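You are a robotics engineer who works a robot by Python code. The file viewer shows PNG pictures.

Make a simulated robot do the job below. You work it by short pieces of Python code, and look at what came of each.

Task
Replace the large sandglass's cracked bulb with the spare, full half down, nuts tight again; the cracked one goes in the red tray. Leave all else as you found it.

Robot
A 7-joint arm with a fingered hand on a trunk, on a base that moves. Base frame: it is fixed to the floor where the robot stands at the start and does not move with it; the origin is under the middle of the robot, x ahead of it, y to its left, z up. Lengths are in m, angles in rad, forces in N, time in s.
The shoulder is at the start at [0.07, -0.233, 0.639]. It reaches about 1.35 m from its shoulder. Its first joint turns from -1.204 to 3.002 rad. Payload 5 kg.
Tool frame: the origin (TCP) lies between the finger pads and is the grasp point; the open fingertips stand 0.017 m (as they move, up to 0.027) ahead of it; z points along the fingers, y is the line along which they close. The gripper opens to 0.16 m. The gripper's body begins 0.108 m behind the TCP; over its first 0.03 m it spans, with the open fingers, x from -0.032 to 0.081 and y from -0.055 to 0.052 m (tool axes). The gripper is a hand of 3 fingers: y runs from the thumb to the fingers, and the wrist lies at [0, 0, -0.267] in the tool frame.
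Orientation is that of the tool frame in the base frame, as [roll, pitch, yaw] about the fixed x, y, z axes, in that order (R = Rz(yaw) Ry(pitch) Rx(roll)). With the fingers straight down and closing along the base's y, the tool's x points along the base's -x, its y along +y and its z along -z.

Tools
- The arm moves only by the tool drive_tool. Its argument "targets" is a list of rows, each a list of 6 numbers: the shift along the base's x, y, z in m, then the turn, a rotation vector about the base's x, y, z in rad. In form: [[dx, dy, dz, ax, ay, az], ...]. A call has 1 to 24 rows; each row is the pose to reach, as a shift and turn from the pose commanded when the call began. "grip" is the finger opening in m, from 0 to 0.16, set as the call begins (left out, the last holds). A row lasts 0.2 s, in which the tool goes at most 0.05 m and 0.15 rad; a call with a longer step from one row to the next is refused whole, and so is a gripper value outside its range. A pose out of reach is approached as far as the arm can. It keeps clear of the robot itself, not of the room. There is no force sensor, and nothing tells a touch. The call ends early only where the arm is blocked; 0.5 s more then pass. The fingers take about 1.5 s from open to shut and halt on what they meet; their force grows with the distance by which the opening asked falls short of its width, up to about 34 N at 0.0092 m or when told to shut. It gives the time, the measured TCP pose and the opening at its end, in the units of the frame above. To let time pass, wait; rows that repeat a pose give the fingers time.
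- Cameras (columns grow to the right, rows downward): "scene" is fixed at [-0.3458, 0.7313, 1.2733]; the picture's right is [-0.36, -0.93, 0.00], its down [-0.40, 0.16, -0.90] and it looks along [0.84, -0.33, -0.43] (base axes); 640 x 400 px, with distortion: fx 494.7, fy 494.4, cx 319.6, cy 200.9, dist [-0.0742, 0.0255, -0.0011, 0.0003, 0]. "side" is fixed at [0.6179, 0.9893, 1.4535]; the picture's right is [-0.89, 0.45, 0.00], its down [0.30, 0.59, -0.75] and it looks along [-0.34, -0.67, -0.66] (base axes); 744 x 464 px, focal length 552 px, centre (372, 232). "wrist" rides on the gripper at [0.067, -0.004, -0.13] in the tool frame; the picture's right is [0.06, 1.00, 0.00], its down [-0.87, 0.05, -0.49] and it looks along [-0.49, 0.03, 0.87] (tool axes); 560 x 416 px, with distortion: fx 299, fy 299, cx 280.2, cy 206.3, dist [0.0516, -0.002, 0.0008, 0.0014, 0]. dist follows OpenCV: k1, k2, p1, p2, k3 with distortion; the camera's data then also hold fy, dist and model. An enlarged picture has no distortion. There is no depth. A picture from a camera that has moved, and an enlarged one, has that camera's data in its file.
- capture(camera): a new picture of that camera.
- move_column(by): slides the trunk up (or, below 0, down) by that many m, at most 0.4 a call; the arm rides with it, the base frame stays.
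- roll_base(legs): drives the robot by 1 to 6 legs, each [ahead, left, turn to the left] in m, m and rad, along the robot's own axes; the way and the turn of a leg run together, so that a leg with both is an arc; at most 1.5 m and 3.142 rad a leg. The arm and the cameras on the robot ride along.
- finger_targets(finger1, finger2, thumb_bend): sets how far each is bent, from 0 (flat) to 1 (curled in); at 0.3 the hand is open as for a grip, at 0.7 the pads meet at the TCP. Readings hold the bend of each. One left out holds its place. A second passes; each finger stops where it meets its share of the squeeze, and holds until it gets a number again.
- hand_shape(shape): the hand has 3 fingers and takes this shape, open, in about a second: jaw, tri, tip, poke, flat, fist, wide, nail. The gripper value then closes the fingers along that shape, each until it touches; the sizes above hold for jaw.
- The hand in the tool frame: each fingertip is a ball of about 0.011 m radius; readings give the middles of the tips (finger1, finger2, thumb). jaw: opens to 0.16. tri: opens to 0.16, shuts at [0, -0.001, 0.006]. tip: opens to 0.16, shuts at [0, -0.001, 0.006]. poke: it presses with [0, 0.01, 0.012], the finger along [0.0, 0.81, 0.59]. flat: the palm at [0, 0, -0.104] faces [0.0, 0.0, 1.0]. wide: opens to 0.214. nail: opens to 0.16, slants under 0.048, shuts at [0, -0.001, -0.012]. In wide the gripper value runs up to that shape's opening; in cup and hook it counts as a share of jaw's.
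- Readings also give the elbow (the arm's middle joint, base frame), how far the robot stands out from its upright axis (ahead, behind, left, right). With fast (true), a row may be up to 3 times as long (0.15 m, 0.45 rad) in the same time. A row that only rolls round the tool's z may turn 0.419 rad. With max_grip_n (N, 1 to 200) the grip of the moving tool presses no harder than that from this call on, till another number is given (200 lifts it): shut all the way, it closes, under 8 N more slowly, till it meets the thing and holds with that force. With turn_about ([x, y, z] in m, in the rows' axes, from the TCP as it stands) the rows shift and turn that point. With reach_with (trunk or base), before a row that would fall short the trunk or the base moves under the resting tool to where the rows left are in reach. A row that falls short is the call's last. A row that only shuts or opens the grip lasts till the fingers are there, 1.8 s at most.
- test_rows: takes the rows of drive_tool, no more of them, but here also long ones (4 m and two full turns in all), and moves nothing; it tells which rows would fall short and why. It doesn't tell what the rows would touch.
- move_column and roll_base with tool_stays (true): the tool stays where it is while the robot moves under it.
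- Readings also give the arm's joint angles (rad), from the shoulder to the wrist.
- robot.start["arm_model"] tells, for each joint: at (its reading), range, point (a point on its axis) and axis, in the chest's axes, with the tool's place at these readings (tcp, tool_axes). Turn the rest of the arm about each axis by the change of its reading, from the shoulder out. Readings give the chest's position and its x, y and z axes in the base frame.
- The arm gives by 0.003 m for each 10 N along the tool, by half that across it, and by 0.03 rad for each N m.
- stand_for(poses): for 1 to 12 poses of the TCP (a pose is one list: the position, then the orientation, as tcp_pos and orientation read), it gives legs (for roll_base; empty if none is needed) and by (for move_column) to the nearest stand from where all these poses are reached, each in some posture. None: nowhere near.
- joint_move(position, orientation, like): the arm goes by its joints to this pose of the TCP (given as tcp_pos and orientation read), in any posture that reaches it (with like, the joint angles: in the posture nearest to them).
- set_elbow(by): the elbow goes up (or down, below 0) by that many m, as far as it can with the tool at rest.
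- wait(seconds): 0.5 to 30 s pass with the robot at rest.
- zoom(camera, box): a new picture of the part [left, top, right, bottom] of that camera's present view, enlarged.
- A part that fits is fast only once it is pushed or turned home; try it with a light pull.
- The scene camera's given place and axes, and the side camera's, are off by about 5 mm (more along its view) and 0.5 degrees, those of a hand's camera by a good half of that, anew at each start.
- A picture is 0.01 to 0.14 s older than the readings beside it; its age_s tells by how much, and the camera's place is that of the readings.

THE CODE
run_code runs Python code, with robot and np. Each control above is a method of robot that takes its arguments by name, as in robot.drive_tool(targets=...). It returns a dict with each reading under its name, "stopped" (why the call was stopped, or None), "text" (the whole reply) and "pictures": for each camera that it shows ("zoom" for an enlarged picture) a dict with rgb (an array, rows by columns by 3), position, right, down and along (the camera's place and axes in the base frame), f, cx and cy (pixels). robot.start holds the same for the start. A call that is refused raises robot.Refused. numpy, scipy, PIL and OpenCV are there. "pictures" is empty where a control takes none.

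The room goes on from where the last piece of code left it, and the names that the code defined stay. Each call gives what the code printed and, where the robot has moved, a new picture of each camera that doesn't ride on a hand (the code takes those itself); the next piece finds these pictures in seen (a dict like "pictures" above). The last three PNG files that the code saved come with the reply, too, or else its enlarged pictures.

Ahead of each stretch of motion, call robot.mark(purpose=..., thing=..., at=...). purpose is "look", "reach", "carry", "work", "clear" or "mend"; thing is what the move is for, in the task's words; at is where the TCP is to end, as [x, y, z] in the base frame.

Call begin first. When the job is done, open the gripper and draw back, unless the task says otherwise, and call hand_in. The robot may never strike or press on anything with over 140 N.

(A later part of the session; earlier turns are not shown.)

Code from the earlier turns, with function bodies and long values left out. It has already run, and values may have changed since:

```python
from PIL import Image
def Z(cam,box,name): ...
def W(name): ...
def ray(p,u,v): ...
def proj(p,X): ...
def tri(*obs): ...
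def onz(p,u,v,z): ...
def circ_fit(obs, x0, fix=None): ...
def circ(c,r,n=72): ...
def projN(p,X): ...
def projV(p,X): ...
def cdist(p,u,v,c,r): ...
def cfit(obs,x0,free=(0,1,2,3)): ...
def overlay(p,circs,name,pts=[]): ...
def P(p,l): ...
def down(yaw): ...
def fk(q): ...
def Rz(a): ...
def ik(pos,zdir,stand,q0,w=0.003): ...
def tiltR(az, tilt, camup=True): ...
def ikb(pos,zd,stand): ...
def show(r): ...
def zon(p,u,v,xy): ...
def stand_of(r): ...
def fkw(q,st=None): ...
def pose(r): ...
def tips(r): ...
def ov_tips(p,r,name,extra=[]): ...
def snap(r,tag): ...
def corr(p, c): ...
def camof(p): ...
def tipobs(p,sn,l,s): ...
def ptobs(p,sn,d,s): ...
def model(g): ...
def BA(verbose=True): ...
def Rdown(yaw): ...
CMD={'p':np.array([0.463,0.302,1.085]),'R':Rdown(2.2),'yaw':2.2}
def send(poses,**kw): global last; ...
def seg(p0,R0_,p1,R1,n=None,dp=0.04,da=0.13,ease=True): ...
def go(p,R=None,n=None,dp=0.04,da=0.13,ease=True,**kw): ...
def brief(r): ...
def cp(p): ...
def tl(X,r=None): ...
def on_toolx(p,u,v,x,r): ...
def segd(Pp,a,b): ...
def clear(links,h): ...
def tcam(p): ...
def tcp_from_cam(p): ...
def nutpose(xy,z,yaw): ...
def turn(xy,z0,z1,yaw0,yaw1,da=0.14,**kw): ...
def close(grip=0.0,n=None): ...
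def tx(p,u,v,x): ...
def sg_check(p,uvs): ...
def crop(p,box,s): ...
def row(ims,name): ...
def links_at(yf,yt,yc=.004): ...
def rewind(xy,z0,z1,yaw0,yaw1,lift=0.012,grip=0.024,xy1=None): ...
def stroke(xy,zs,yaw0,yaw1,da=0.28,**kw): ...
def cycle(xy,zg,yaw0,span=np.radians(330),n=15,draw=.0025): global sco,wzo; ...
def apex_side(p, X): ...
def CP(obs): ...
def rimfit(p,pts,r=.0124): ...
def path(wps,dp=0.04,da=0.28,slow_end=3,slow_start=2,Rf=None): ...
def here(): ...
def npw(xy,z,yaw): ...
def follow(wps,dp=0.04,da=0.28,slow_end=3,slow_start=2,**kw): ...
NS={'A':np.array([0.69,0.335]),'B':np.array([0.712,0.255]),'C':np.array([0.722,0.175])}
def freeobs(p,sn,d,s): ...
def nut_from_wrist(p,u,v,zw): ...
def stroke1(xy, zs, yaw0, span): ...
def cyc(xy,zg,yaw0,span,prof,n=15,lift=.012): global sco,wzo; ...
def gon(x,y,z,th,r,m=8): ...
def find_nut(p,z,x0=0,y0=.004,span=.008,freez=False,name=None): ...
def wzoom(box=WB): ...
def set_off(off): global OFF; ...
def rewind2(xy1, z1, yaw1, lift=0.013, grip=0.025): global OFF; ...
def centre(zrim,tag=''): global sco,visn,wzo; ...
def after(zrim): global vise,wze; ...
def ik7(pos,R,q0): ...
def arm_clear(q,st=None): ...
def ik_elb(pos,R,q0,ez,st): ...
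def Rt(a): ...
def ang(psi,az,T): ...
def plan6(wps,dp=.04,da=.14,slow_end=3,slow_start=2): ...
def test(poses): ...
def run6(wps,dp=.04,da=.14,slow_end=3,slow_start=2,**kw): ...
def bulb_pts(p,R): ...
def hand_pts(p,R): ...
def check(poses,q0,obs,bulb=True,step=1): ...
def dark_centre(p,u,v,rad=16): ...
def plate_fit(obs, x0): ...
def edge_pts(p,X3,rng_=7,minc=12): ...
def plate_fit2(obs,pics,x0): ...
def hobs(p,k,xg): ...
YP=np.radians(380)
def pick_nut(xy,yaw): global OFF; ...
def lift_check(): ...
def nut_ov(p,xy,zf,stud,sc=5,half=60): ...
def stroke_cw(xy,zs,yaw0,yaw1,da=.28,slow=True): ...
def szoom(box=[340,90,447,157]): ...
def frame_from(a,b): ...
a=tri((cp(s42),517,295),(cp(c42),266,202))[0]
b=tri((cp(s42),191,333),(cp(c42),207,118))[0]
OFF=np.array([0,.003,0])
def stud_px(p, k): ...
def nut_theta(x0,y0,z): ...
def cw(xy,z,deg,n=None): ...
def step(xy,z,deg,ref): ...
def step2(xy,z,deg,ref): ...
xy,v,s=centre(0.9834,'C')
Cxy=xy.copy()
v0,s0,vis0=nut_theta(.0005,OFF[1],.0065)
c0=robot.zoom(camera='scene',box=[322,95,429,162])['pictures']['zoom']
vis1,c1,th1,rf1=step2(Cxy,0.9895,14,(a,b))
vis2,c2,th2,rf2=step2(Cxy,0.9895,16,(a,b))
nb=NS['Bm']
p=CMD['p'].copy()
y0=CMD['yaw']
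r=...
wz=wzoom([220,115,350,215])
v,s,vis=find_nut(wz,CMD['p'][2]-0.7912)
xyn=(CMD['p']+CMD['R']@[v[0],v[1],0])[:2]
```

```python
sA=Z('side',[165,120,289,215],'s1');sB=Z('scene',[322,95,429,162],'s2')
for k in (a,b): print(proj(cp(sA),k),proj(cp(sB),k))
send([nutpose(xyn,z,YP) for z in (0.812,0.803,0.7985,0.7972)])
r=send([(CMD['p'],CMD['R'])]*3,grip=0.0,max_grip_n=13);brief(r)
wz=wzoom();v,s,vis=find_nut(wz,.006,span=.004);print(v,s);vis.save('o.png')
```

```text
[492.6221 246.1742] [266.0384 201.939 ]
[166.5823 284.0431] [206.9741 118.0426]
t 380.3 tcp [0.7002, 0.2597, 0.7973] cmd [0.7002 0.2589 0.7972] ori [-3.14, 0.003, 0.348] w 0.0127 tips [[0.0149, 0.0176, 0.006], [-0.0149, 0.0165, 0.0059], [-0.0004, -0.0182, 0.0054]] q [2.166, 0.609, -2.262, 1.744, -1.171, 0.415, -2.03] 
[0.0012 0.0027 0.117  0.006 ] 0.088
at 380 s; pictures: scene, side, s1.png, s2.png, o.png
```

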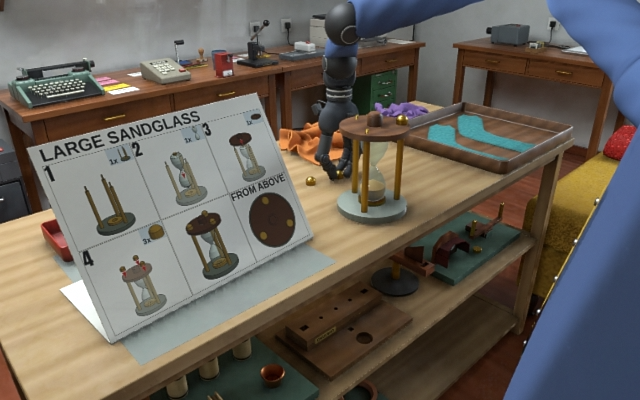

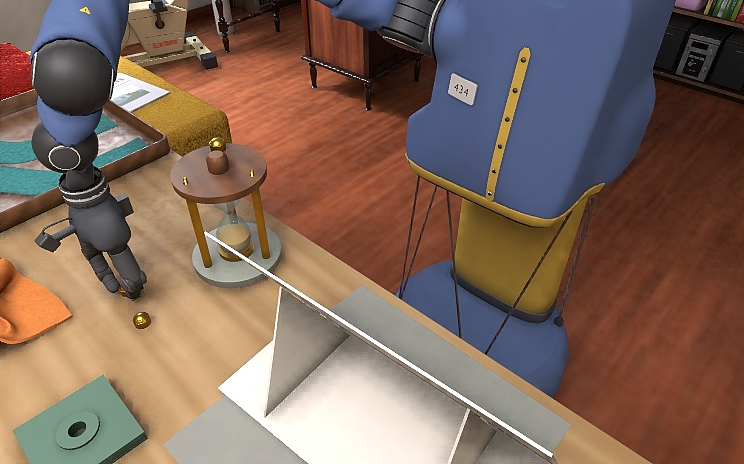

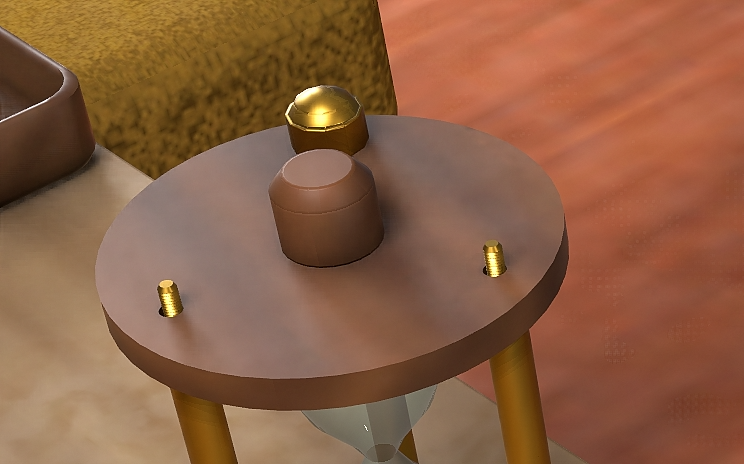

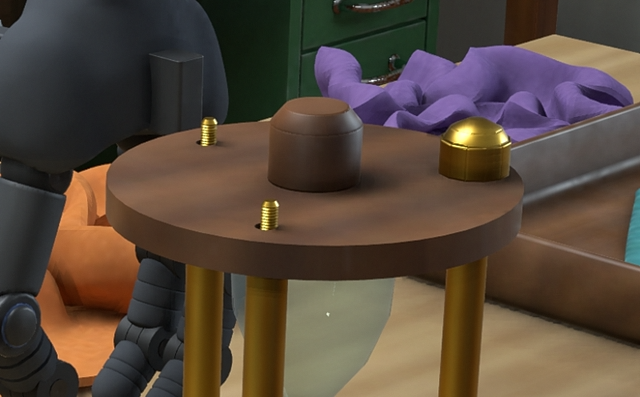

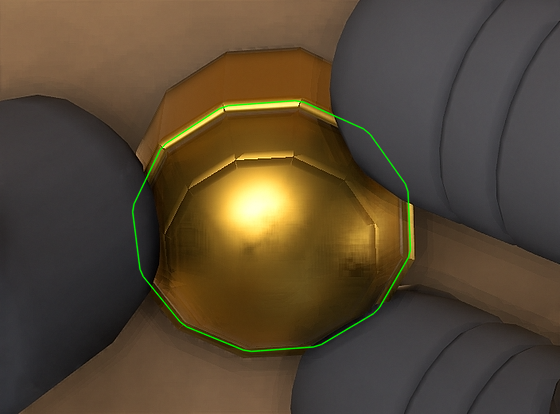

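```python
a,ra=tri((cp(sA),492,244),(cp(sB),269,203));b,rb=tri((cp(sA),167,284),(cp(sB),208.5,119.5));print(a,ra,b,rb,np.linalg.norm(a-b))
robot.mark(purpose='carry',thing='second nut',at=[float(b[0]),float(b[1]),0.9912])
ok,v,vb=lift_check();print(ok)
v2,s2,vb2=find_nut(wzoom(),.005,x0=v[0],y0=v[1],span=.002,freez=True);print(v2,s2)
row([vb,vb2],'o')
```

```text
[0.474  0.2972 0.9803] [0.0002, 0.0002] [0.5682 0.2744 0.9808] [0.0001, 0.0001] 0.09688327533938176
t 381.4 tcp [0.6995, 0.2574, 0.8146] cmd [0.7002 0.2589 0.8152] ori [-3.141, 0.003, 0.346] w 0.0131 tips [[0.0149, 0.0176, 0.006], [-0.0149, 0.0165, 0.0059], [0.0001, -0.0178, 0.0045]] q [2.183, 0.609, -2.255, 1.74, -1.19, 0.433, -2.035] 
held [0.0007 0.003  0.1305 0.006 ] 0.084
True
[0.0023 0.0027 0.1216 0.0034] 0.104
at 381 s; pictures: scene, side, o.png
```

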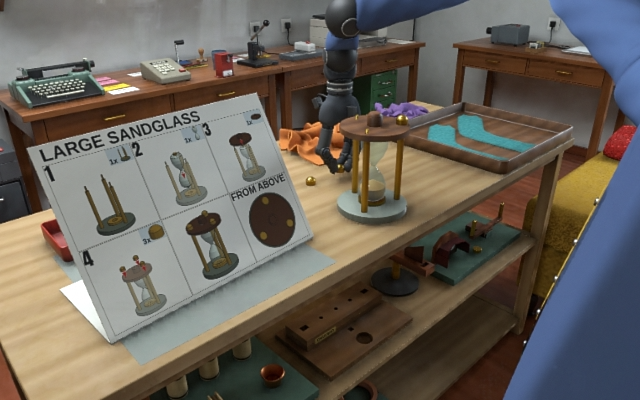

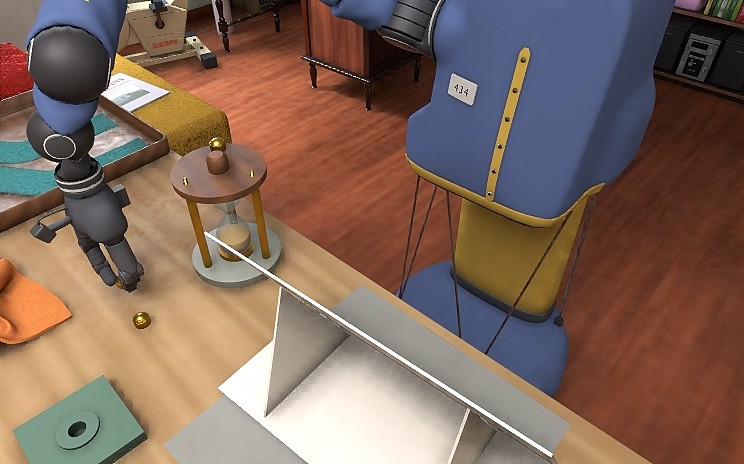

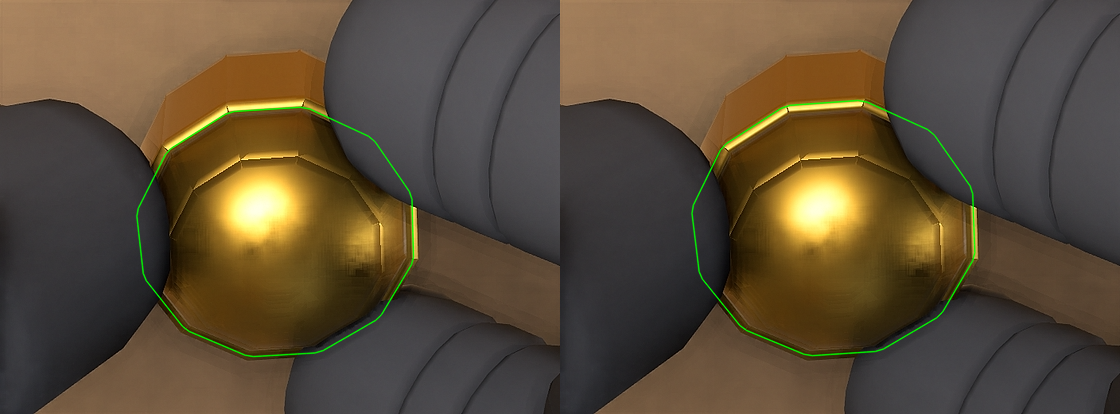

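```python
set_off([0.0012,0.003]);YBs=np.radians(443)
Bxy=b[:2]+[0.0005,0.0012]
r=follow([[0.695,0.260,0.90,np.radians(392)],[0.675,0.264,0.99,np.radians(410)],[0.62,0.272,1.028,np.radians(430)],npw(Bxy+[.004,0],1.022,np.radians(441)),npw(Bxy,1.004,YBs)],slow_start=1)
brief(r)
wz=wzoom();v,s,vis=find_nut(wz,.005,x0=OFF[0],y0=OFF[1],span=.003);print(v,s)
sA=robot.zoom(camera='side',box=[140,120,264,215])['pictures']['zoom'];sB=robot.zoom(camera='scene',box=[312,85,419,152])['pictures']['zoom']
zf=1.004-.005-.0112
row([nut_ov(sA,b[:2],zf,b),nut_ov(sB,b[:2],zf,b)],'o2');vis.save('o.png')
```

```text
t 383.8 tcp [0.5663, 0.2739, 1.0025] cmd [0.5655 0.2747 1.004 ] ori [-3.14, 0.002, 1.447] w 0.013 tips [[0.0149, 0.0176, 0.006], [-0.0149, 0.0165, 0.0059], [0.0001, -0.0178, 0.0045]] q [2.519, 0.567, -2.217, 1.936, -1.248, 0.689, -2.955] 
[0.0015 0.0029 0.1174 0.005 ] 0.105
at 384 s; pictures: scene, side, o2.png, o.png
```

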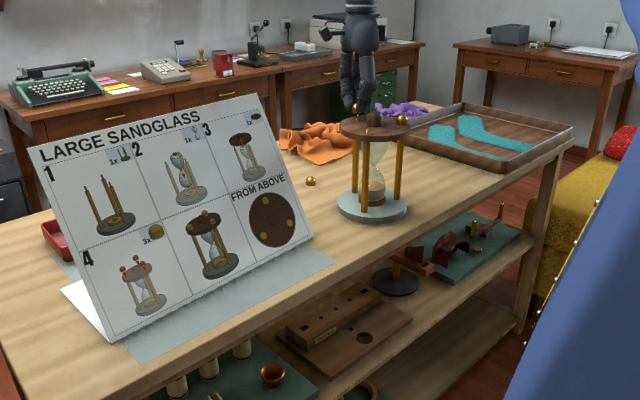

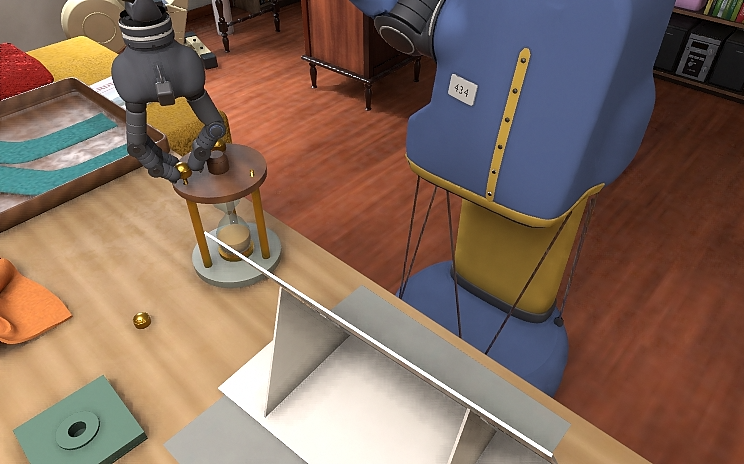

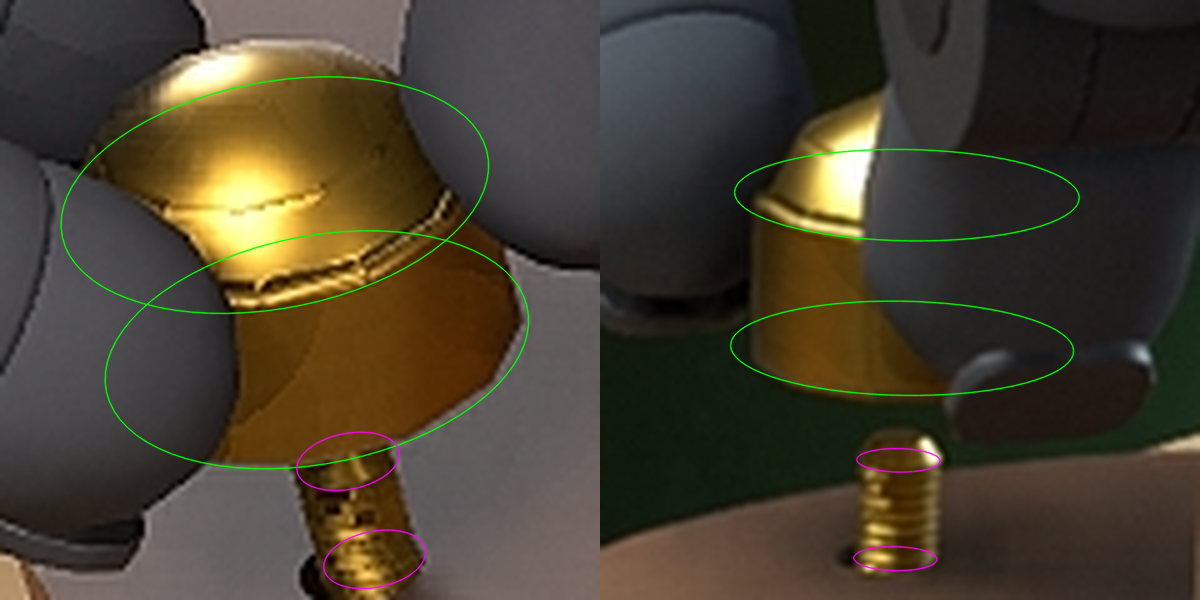

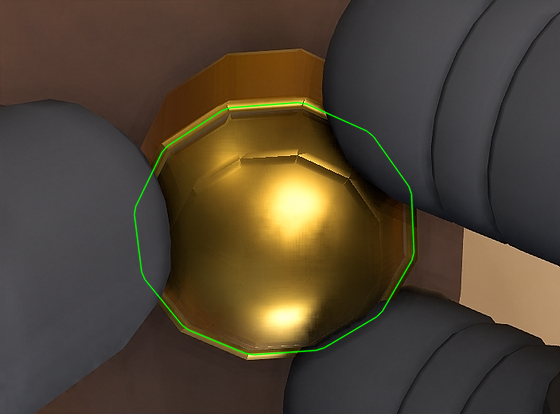

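```python
Bxy=Bxy+[0.0003,0.0009]
r=send([nutpose(Bxy,z,YBs) for z in (1.001,0.997,0.9935,0.9912)]);brief(r)
wz=wzoom();v,s,vis=find_nut(wz,.005,x0=OFF[0],y0=OFF[1],span=.003);print(v,s)
sA=robot.zoom(camera='side',box=[140,120,264,215])['pictures']['zoom'];sB=robot.zoom(camera='scene',box=[312,85,419,152])['pictures']['zoom']
zf=.9762
row([nut_ov(sA,b[:2],zf,b),nut_ov(sB,b[:2],zf,b)],'o2');vis.save('o.png')
```

```text
t 384.9 tcp [0.565, 0.2761, 0.9937] cmd [0.5658 0.2756 0.9912] ori [-3.139, -0.002, 1.445] w 0.0126 tips [[0.0144, 0.0161, 0.0055], [-0.0149, 0.0165, 0.0059], [0.0001, -0.0178, 0.0045]] q [2.503, 0.569, -2.215, 1.944, -1.237, 0.672, -2.943] 
[0.0012 0.003  0.1241 0.005 ] 0.102
at 385 s; pictures: scene, side, o2.png, o.png
```

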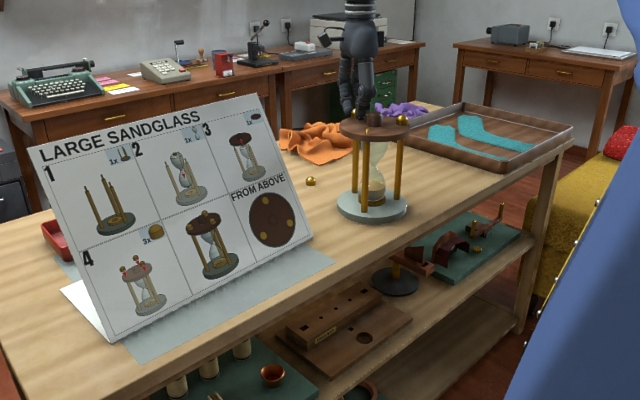

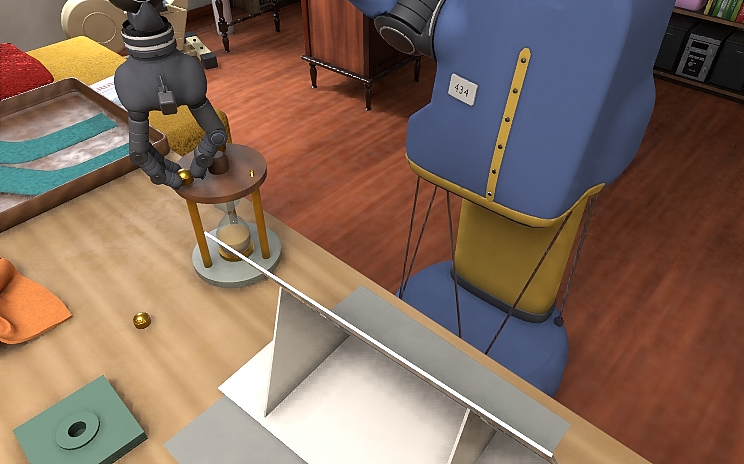

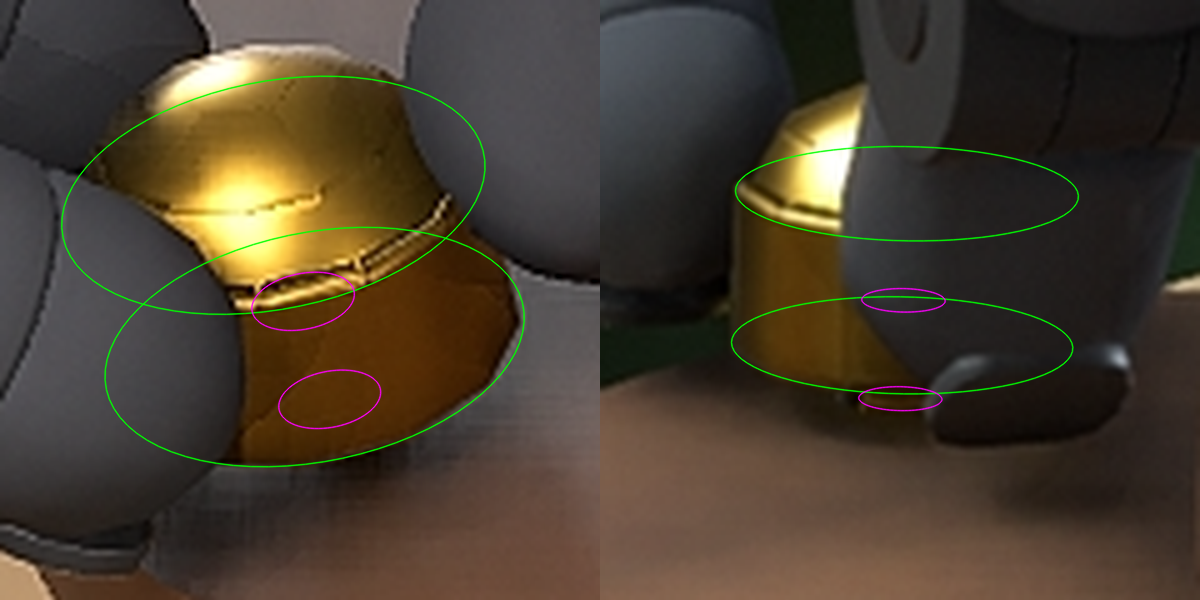

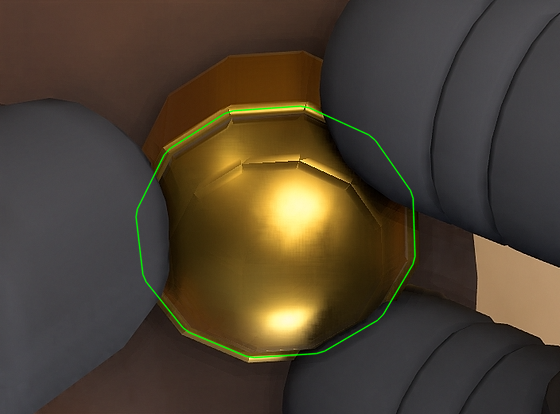

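```python
robot.mark(purpose='work',thing='second nut',at=[float(Bxy[0]),float(Bxy[1]),0.9912])
def stroke(xy,z0,z1,yaw0,yaw1,da=.28,slow=True,**kw):
    span=yaw0-yaw1;st=[.07,.14,.2] if slow else [.14];n=int(np.ceil((span-sum(st)-.14)/da));st+=[(span-sum(st)-.14)/n]*n+[.14]
    aa=np.cumsum(st)
    r=send([nutpose(xy,z0+(z1-z0)*k/span,yaw0-k) for k in aa],fast=True,**kw);CMD['yaw']=yaw1;return r
YBe=np.radians(130)
set_off([0.0008,0.0033])
r=stroke(Bxy,0.9912,0.9912,YBs,YBe,grip=0.008,max_grip_n=200);brief(r)
totB=313
xy,v,s=after(.9872)
sA=robot.zoom(camera='side',box=[140,120,264,215])['pictures']['zoom'];sB=robot.zoom(camera='scene',box=[312,85,419,152])['pictures']['zoom']
zf=.9755
row([nut_ov(sA,b[:2],zf,b),nut_ov(sB,b[:2],zf,b)],'o2');row([vise,Image.fromarray(sB['rgb'])],'o');print(stud_px(sB,a),proj(cp(sB),a))
```

```text
t 389.6 tcp [0.5676, 0.2741, 0.9924] cmd [0.5669 0.2737 0.9912] ori [-3.14, -0.003, 2.265] w 0.0124 tips [[0.0144, 0.0161, 0.0055], [-0.0149, 0.0147, 0.0058], [0.0001, -0.0178, 0.0045]] q [2.454, 0.599, -2.14, 1.937, -1.312, 0.646, 2.503] 
  after: nut in hand [0.0019 0.0029 0.0901 0.004 ] 0.078 [0.568 0.277]
[328.0643 259.    ] [328.0802 261.0958]
at 390 s; pictures: scene, side, o2.png, o.png
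```

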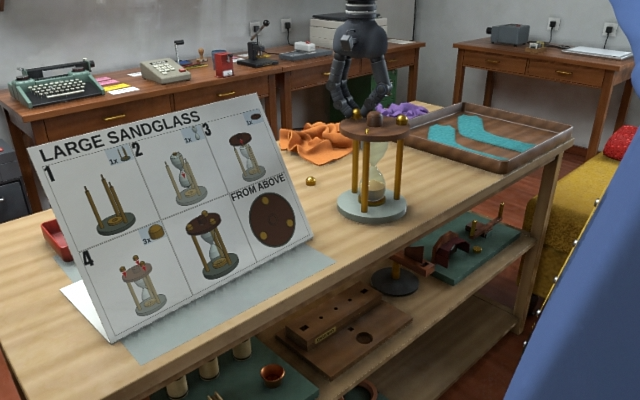

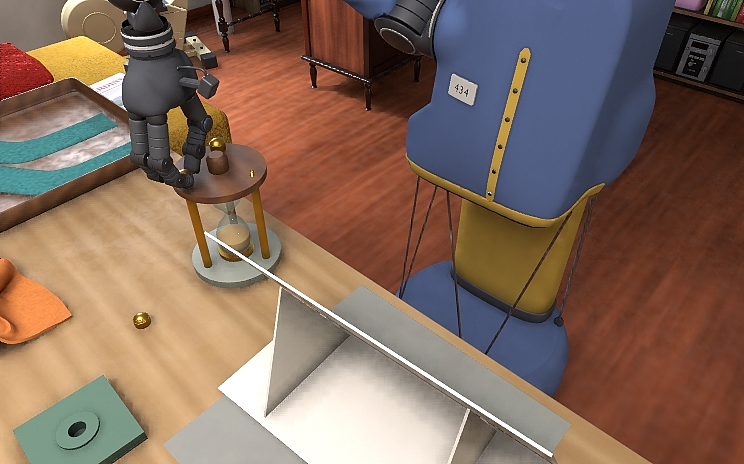

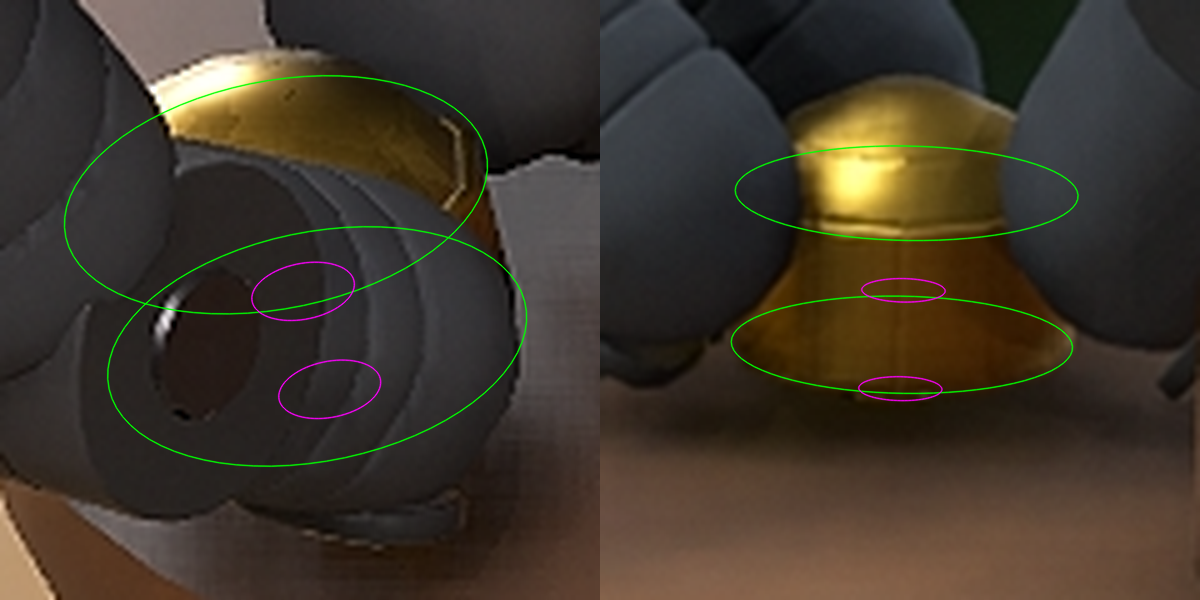

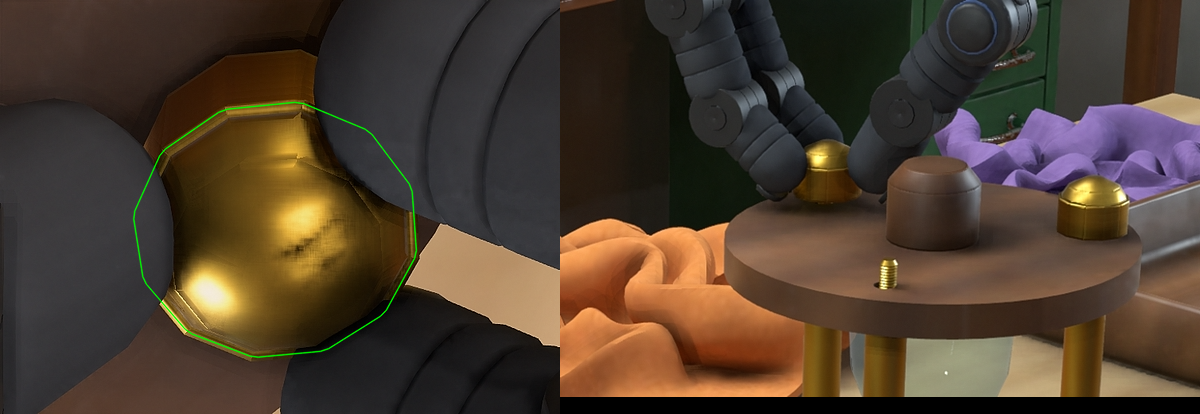

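```python
def views(k,zf,ref=None,name='o2'):
    global sA,sB
    sA=robot.zoom(camera='side',box=[165,120,289,215])['pictures']['zoom'];sB=robot.zoom(camera='scene',box=[312,95,419,162])['pictures']['zoom']
    if ref is not None: print('ref',stud_px(sB,ref),proj(cp(sB),ref))
    return [nut_ov(sA,k[:2],zf,k,sc=4),nut_ov(sB,k[:2],zf,k,sc=4)]
Bxy=(Bxy+xy)/2
r=rewind2(Bxy,0.9915,YBs);brief(r)
xy,v,s=centre(0.9868,'B');o1=views(b,.9756,a);vn=visn
if s>.12 and abs(v[0])<.0025 and abs(v[1]-.0037)<.0025:
    Bxy=xy.copy();set_off([v[0]*.5,(v[1]+.0035)/2])
    r=close(0.008,200);brief(r)
    r=stroke(Bxy,0.9915,0.9908,YBs,YBe);brief(r);totB+=313
    xy,v,s=after(.9862);o2=views(b,.9748,a)
    row(o1+o2,'o2');row([vn,vise,Image.fromarray(sB['rgb'])],'o')
else: row(o1+[vn],'o')
```

```text
t 395.2 tcp [0.5644, 0.2775, 0.9928] cmd [0.5648 0.2772 0.9915] ori [-3.138, 0.001, 1.451] w 0.0256 tips [[0.0149, 0.0229, 0.0061], [-0.0151, 0.0227, 0.0059], [0.0004, -0.0235, 0.0052]] q [2.627, 0.476, -2.419, 1.963, -1.009, 0.74, -2.885] 
B nut in hand [-0.0006  0.0048  0.3491  0.0047] 0.218 centre [0.5694 0.276 ]
ref [327.9752 199.    ] [328.3265 202.1714]
t 396.5 tcp [0.5643, 0.278, 0.9919] cmd [0.5648 0.2772 0.9915] ori [-3.137, 0.0, 1.453] w 0.0153 tips [[0.0152, 0.0161, 0.0049], [-0.0151, 0.0188, 0.0057], [-0.0006, -0.0147, 0.0028]] q [2.627, 0.476, -2.419, 1.962, -1.011, 0.74, -2.885] 
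t 401.3 tcp [0.5657, 0.2742, 0.9916] cmd [0.5661 0.2736 0.9908] ori [-3.136, -0.004, 2.273] w 0.014 tips [[0.0144, 0.016, 0.0054], [-0.0156, 0.0169, 0.0057], [-0.0004, -0.016, 0.0031]] q [2.454, 0.597, -2.143, 1.937, -1.307, 0.651, 2.498] 
  after: nut in hand [0.0002 0.0036 0.3663 0.0046] 0.093 [0.5687 0.2761]
ref [327.064 199.   ] [328.3265 202.1714]
at 401 s; pictures: scene, side, o2.png, o.png
```

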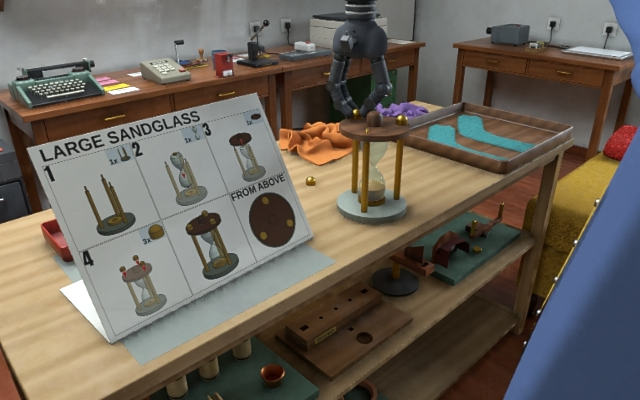

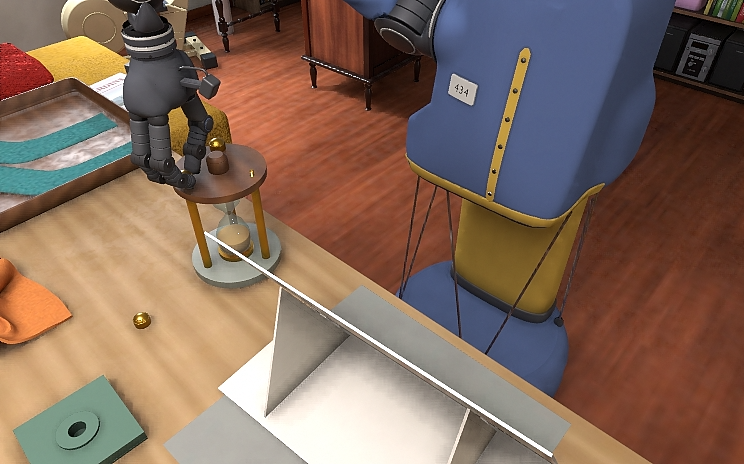

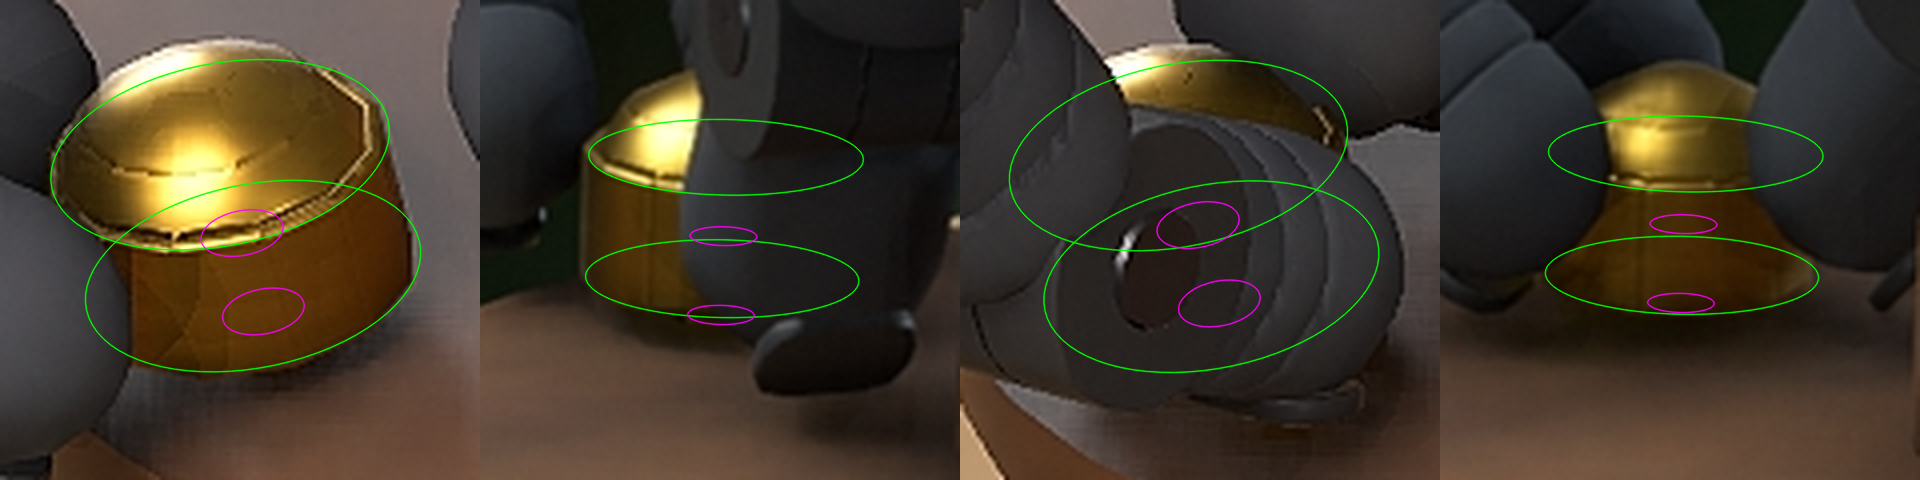

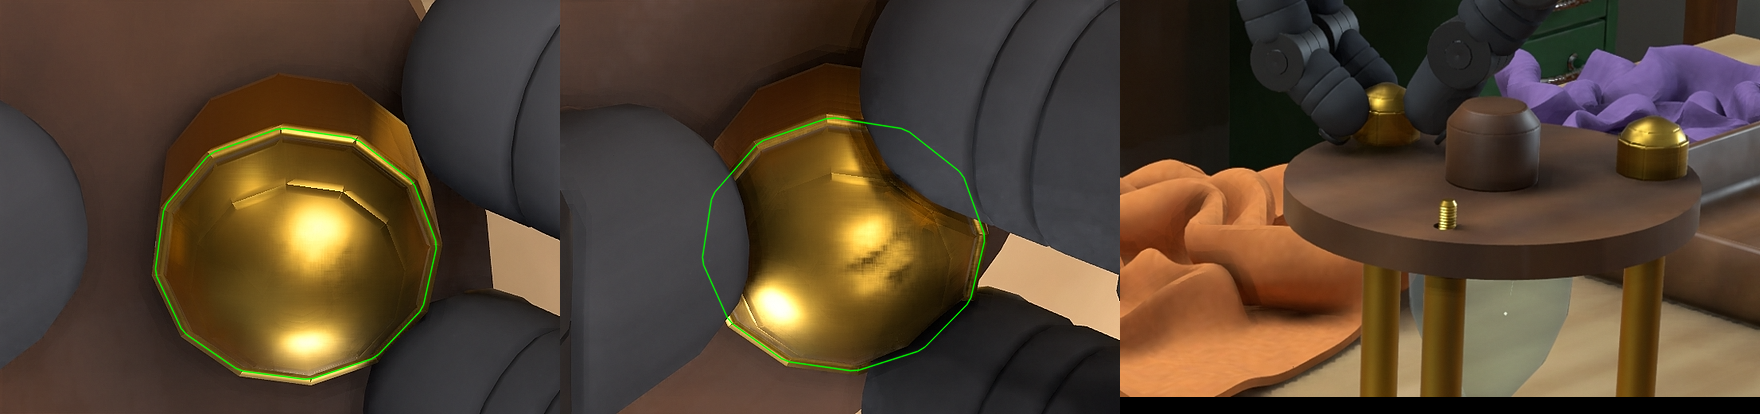

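```python
def run_stroke(xy0,k,ref,ys,ye,z0,z1,foot,tag):
    r=rewind2(xy0,z0,ys)
    if r['stopped']: return None
    xy,v,s=centre(0.9834+foot,tag);vn=visn;th0=np.degrees(v[2])
    if not(s>.12 and abs(v[0])<.0025 and abs(v[1]-.0037)<.0025): vn.save('o.png');print('not centred');return None
    set_off([v[0]*.5,(v[1]+.0035)/2])
    r=close(0.008,200)
    r=stroke(xy,z0,z1,ys,ye);brief(r)
    f2=foot-np.degrees(ys-ye)/360*.001
    xy2,v2,s2=after(.9834+f2);print('  theta',round(th0,1),'->',round(np.degrees(v2[2]),1))
    o=views(k,.9722+f2,ref)
    return (xy+xy2)/2,[vn,vise],o,r
res=run_stroke((Bxy+xy)/2,b,a,YBs,YBe,0.9910,0.9905,.0026,'B3')
if res and not res[3]['stopped']:
    Bxy=res[0];totB+=313;o3=res[2]
    res=run_stroke(Bxy,b,a,YBs,YBe,0.9905,0.9900,.0017,'B4')
    if res:
        Bxy=res[0];totB+=313
        row(o3+res[2],'o2');row(res[1]+[Image.fromarray(sB['rgb'])],'o')
print(totB)
```

```text
B3 nut in hand [0.0005 0.0043 0.053  0.005 ] 0.181 centre [0.5697 0.2764]
t 412.8 tcp [0.5667, 0.2735, 0.9898] cmd [0.5669 0.2737 0.9905] ori [-3.136, 0.001, 2.268] w 0.0145 tips [[0.0145, 0.0173, 0.0054], [-0.0154, 0.0165, 0.0059], [0.0002, -0.016, 0.0023]] q [2.454, 0.597, -2.143, 1.939, -1.309, 0.648, 2.503] 
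  after: nut in hand [0.0006 0.0041 0.0899 0.0054] 0.111 [0.5696 0.2768]
  theta 3.0 -> 5.2
ref [326.4175 189.    ] [328.3265 202.1714]
B4 nut in hand [0.0014 0.0036 0.3196 0.0054] 0.216 centre [0.5697 0.278 ]
t 424.3 tcp [0.5688, 0.2743, 0.9924] cmd [0.5675 0.2752 0.99  ] ori [-3.14, -0.001, 2.271] w 0.0138 tips [[0.0147, 0.016, 0.0054], [-0.0146, 0.0152, 0.0061], [0.0005, -0.0164, 0.0036]] q [2.452, 0.595, -2.143, 1.932, -1.309, 0.648, 2.496] 
  after: nut in hand [0.0023 0.002  0.321  0.0058] 0.083 [0.5675 0.2782]
  theta 18.3 -> 18.4
ref [326.865 189.   ] [328.3265 202.1714]
1252
at 424 s; pictures: scene, side, o2.png, o.png
```

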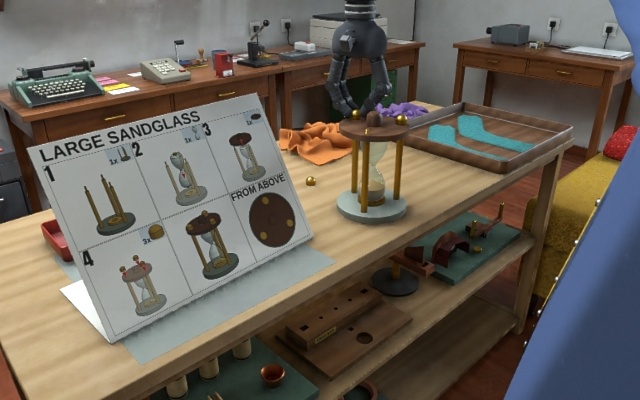

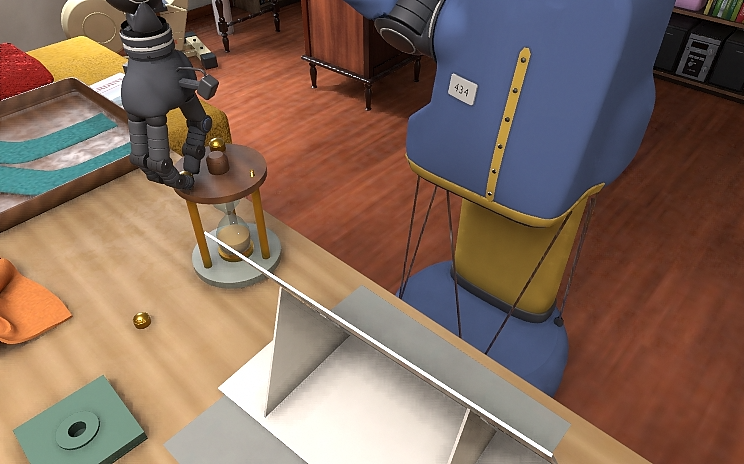

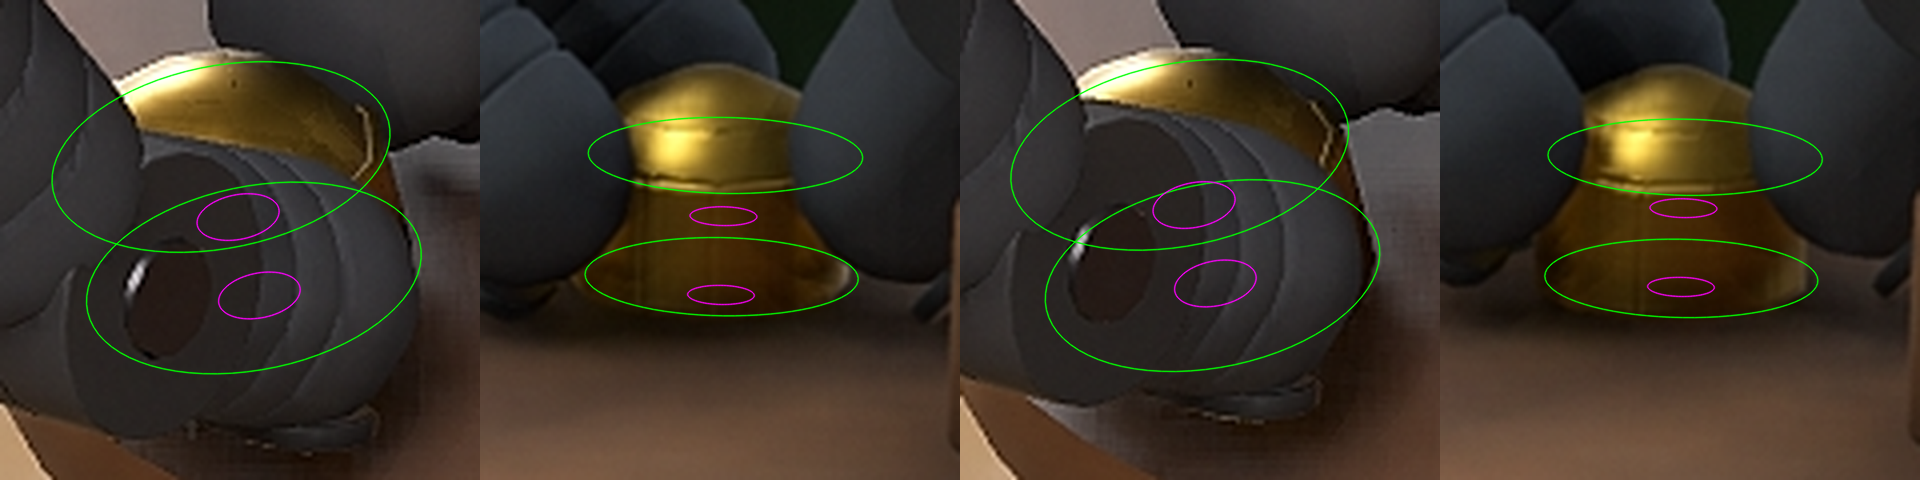

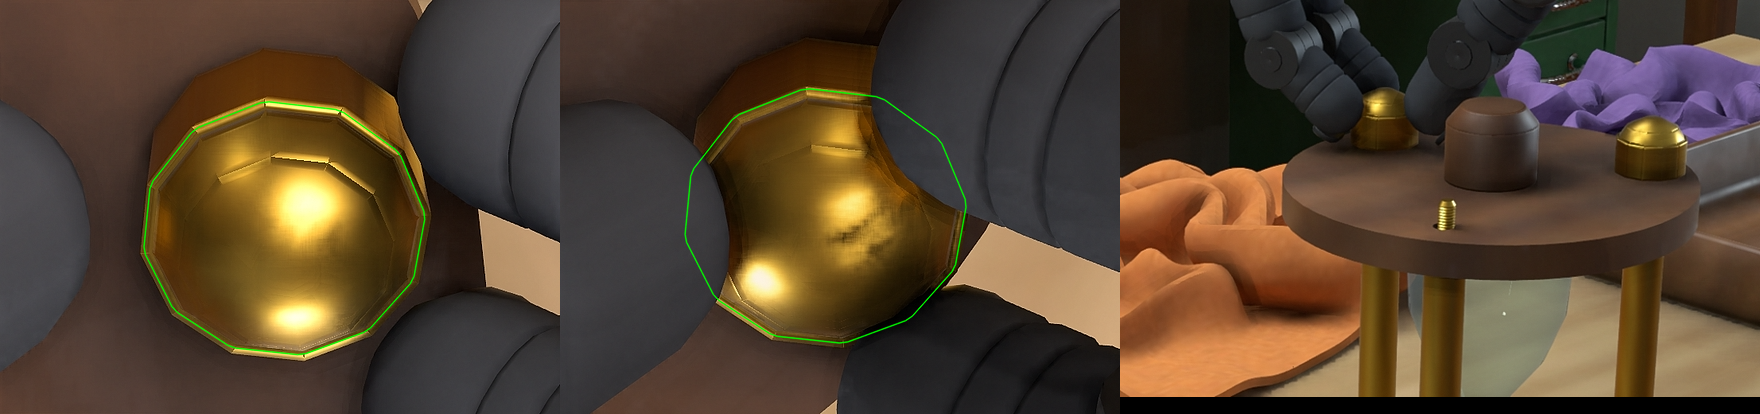

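```python
res=run_stroke(np.array([0.5692,0.2772]),b,a,YBs,np.radians(222),0.9900,0.9897,.0008,'B5')
if res:
    totB+=221;row(res[2],'o2');row(res[1]+[Image.fromarray(sB['rgb'])],'o');print(res[0],totB,OFF)
```

```text
B5 nut in hand [0.     0.0039 0.0293 0.0058] 0.19 centre [0.5694 0.2772]
t 434.3 tcp [0.573, 0.2748, 0.9926] cmd [0.5719 0.2744 0.9897] ori [3.141, 0.003, -2.415] w 0.0136 tips [[0.0156, 0.0153, 0.0047], [-0.0149, 0.0176, 0.0058], [0.0005, -0.0159, 0.0041]] q [2.459, 0.592, -2.155, 1.929, -1.299, 0.648, 0.895] 
  after: nut in hand [0.0024 0.0028 0.4646 0.0061] 0.116 [0.5682 0.2749]
  theta 1.7 -> 26.6
ref [325.6364 200.    ] [328.3265 202.1714]
[0.5688 0.2761] 1473 [0.     0.0037 0.    ]
at 434 s; pictures: scene, side, o2.png, o.png
```

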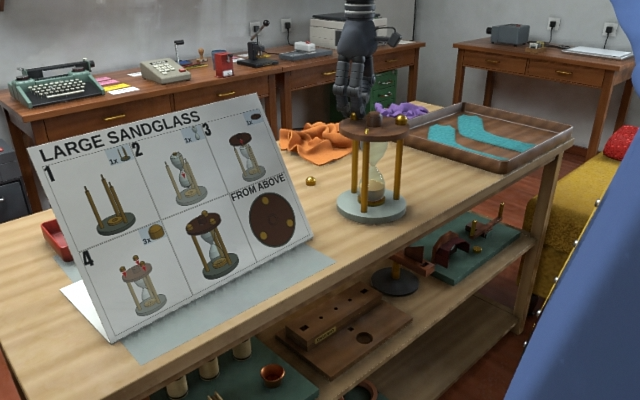

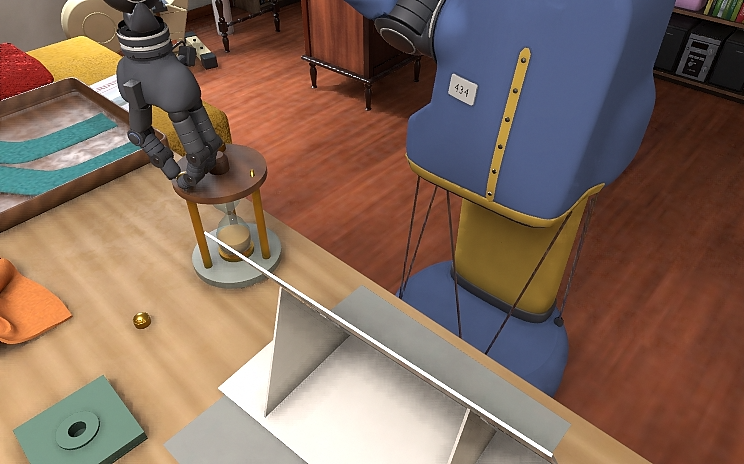

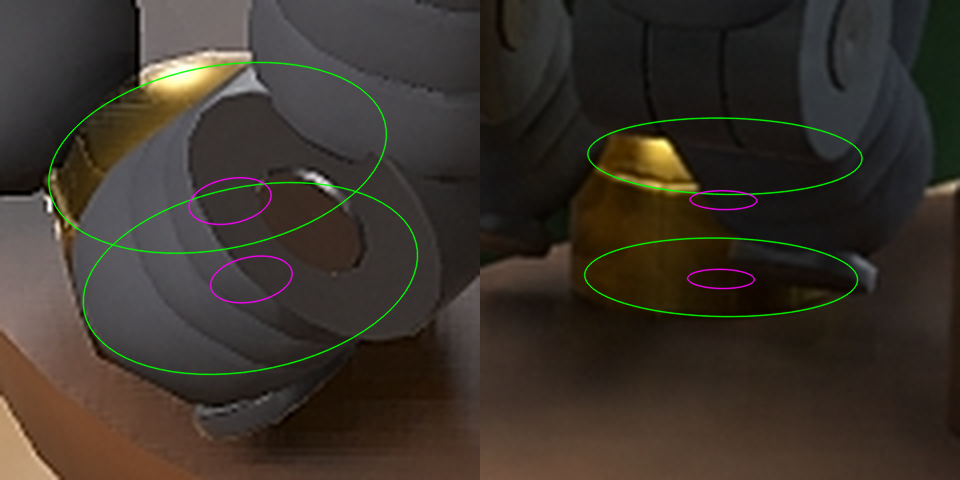

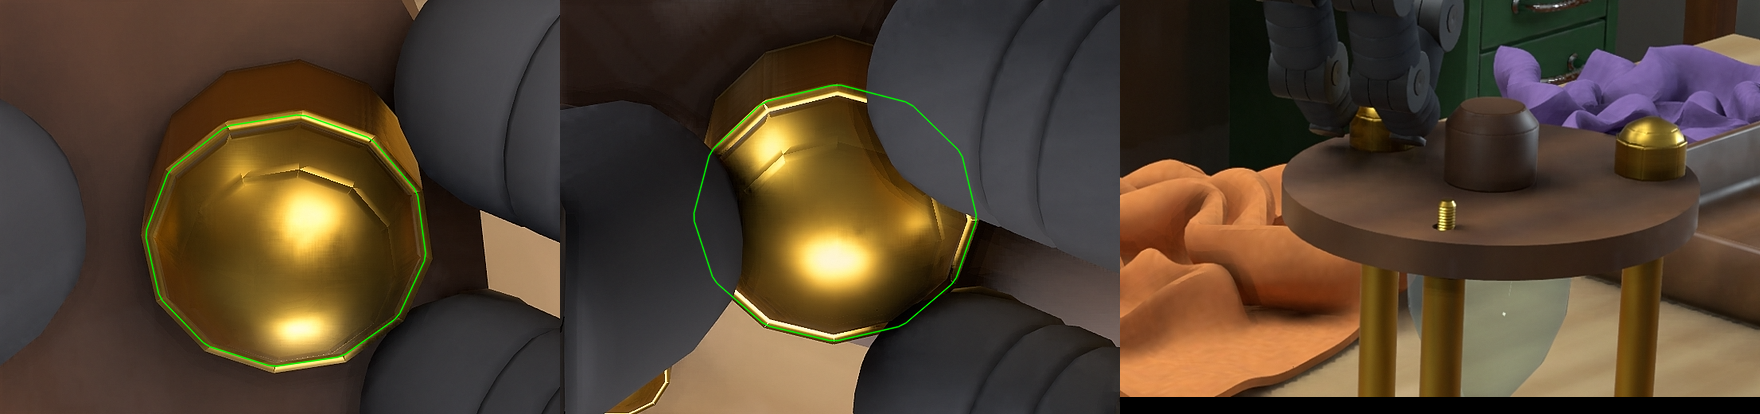

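```python
r=close(0.021);brief(r)
xy,v,s=centre(0.9835,'B');print(np.degrees(v[2]))
visn.save('o.png')
```

```text
t 435.6 tcp [0.5722, 0.2743, 0.99] cmd [0.5719 0.2744 0.9897] ori [3.141, 0.003, -2.412] w 0.021 tips [[0.0141, 0.0199, 0.0047], [-0.015, 0.0196, 0.0061], [0.0, -0.0199, 0.0037]] q [2.457, 0.593, -2.157, 1.93, -1.297, 0.644, 0.892] 
B nut in hand [0.0009 0.003  0.4714 0.0062] 0.326 centre [0.5693 0.2761]
27.00737591743314
at 436 s; pictures: scene, side, o.png
```

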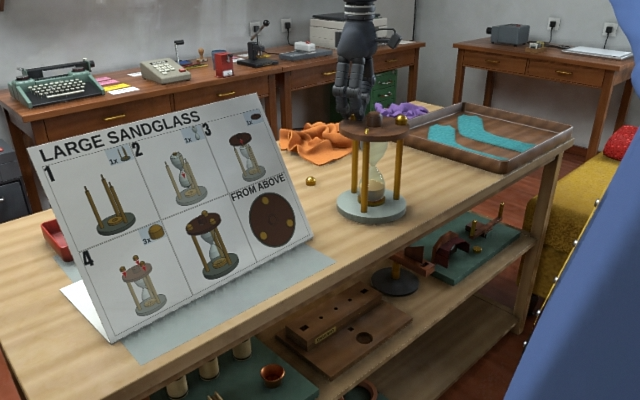

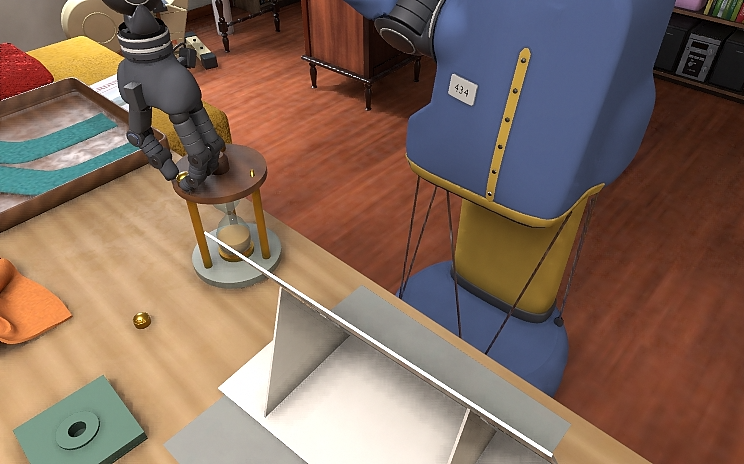

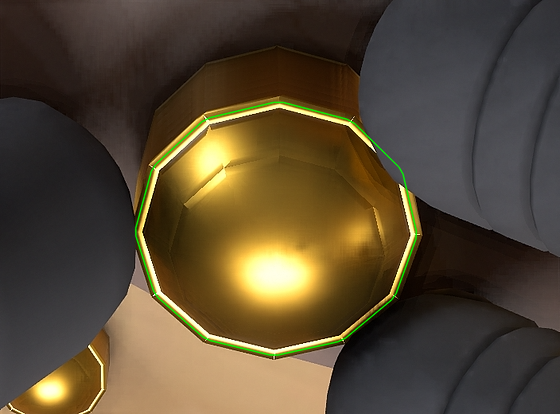

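```python
Bxy=xy.copy();set_off([0.0004,0.0033])
r=close(0.004,200);brief(r)
v0,s0,vis0=nut_theta(.0005,OFF[1],.007);th=np.degrees(v0[2]);print('start',v0,th,s0)
ims=[vis0];cs=[]
for i in range(3):
    vis1,c1,th1,rf1=step2(Bxy,0.9895,22,(a,));totB+=22
    lag=(th-th1+4)%30-4;th=th1;print('   lag',round(lag,1),'total',totB);ims.append(vis1);cs.append(Image.fromarray(c1['rgb']))
    if lag>15 or abs(rf1[0][0]-266)>9 : break
row(ims,'o');row(cs,'o2')
```

```text
t 436.7 tcp [0.5727, 0.274, 0.9903] cmd [0.5719 0.2744 0.9897] ori [-3.141, 0.002, -2.41] w 0.0143 tips [[0.0156, 0.0157, 0.0056], [-0.0153, 0.016, 0.0057], [0.0001, -0.0146, 0.0031]] q [2.457, 0.593, -2.157, 1.93, -1.297, 0.644, 0.888] 
start [0.0008 0.0035 0.491  0.007 ] 28.133614428125547 0.144
yaw 200 read 200.4 z 0.9922 w 0.0135 tips [0.015, 0.016, -0.016] nut [0.0015 0.0032] theta 23.7 0.091 ref [array([266.9043, 200.    ])]
   lag 4.4 total 1495
yaw 178 read 178.3 z 0.9925 w 0.014 tips [0.014, 0.018, -0.016] nut [0.     0.0035] theta 2.9 0.101 ref [array([266.8235, 200.    ])]
   lag 20.8 total 1517
at 439 s; pictures: scene, side, o.png, o2.png
```

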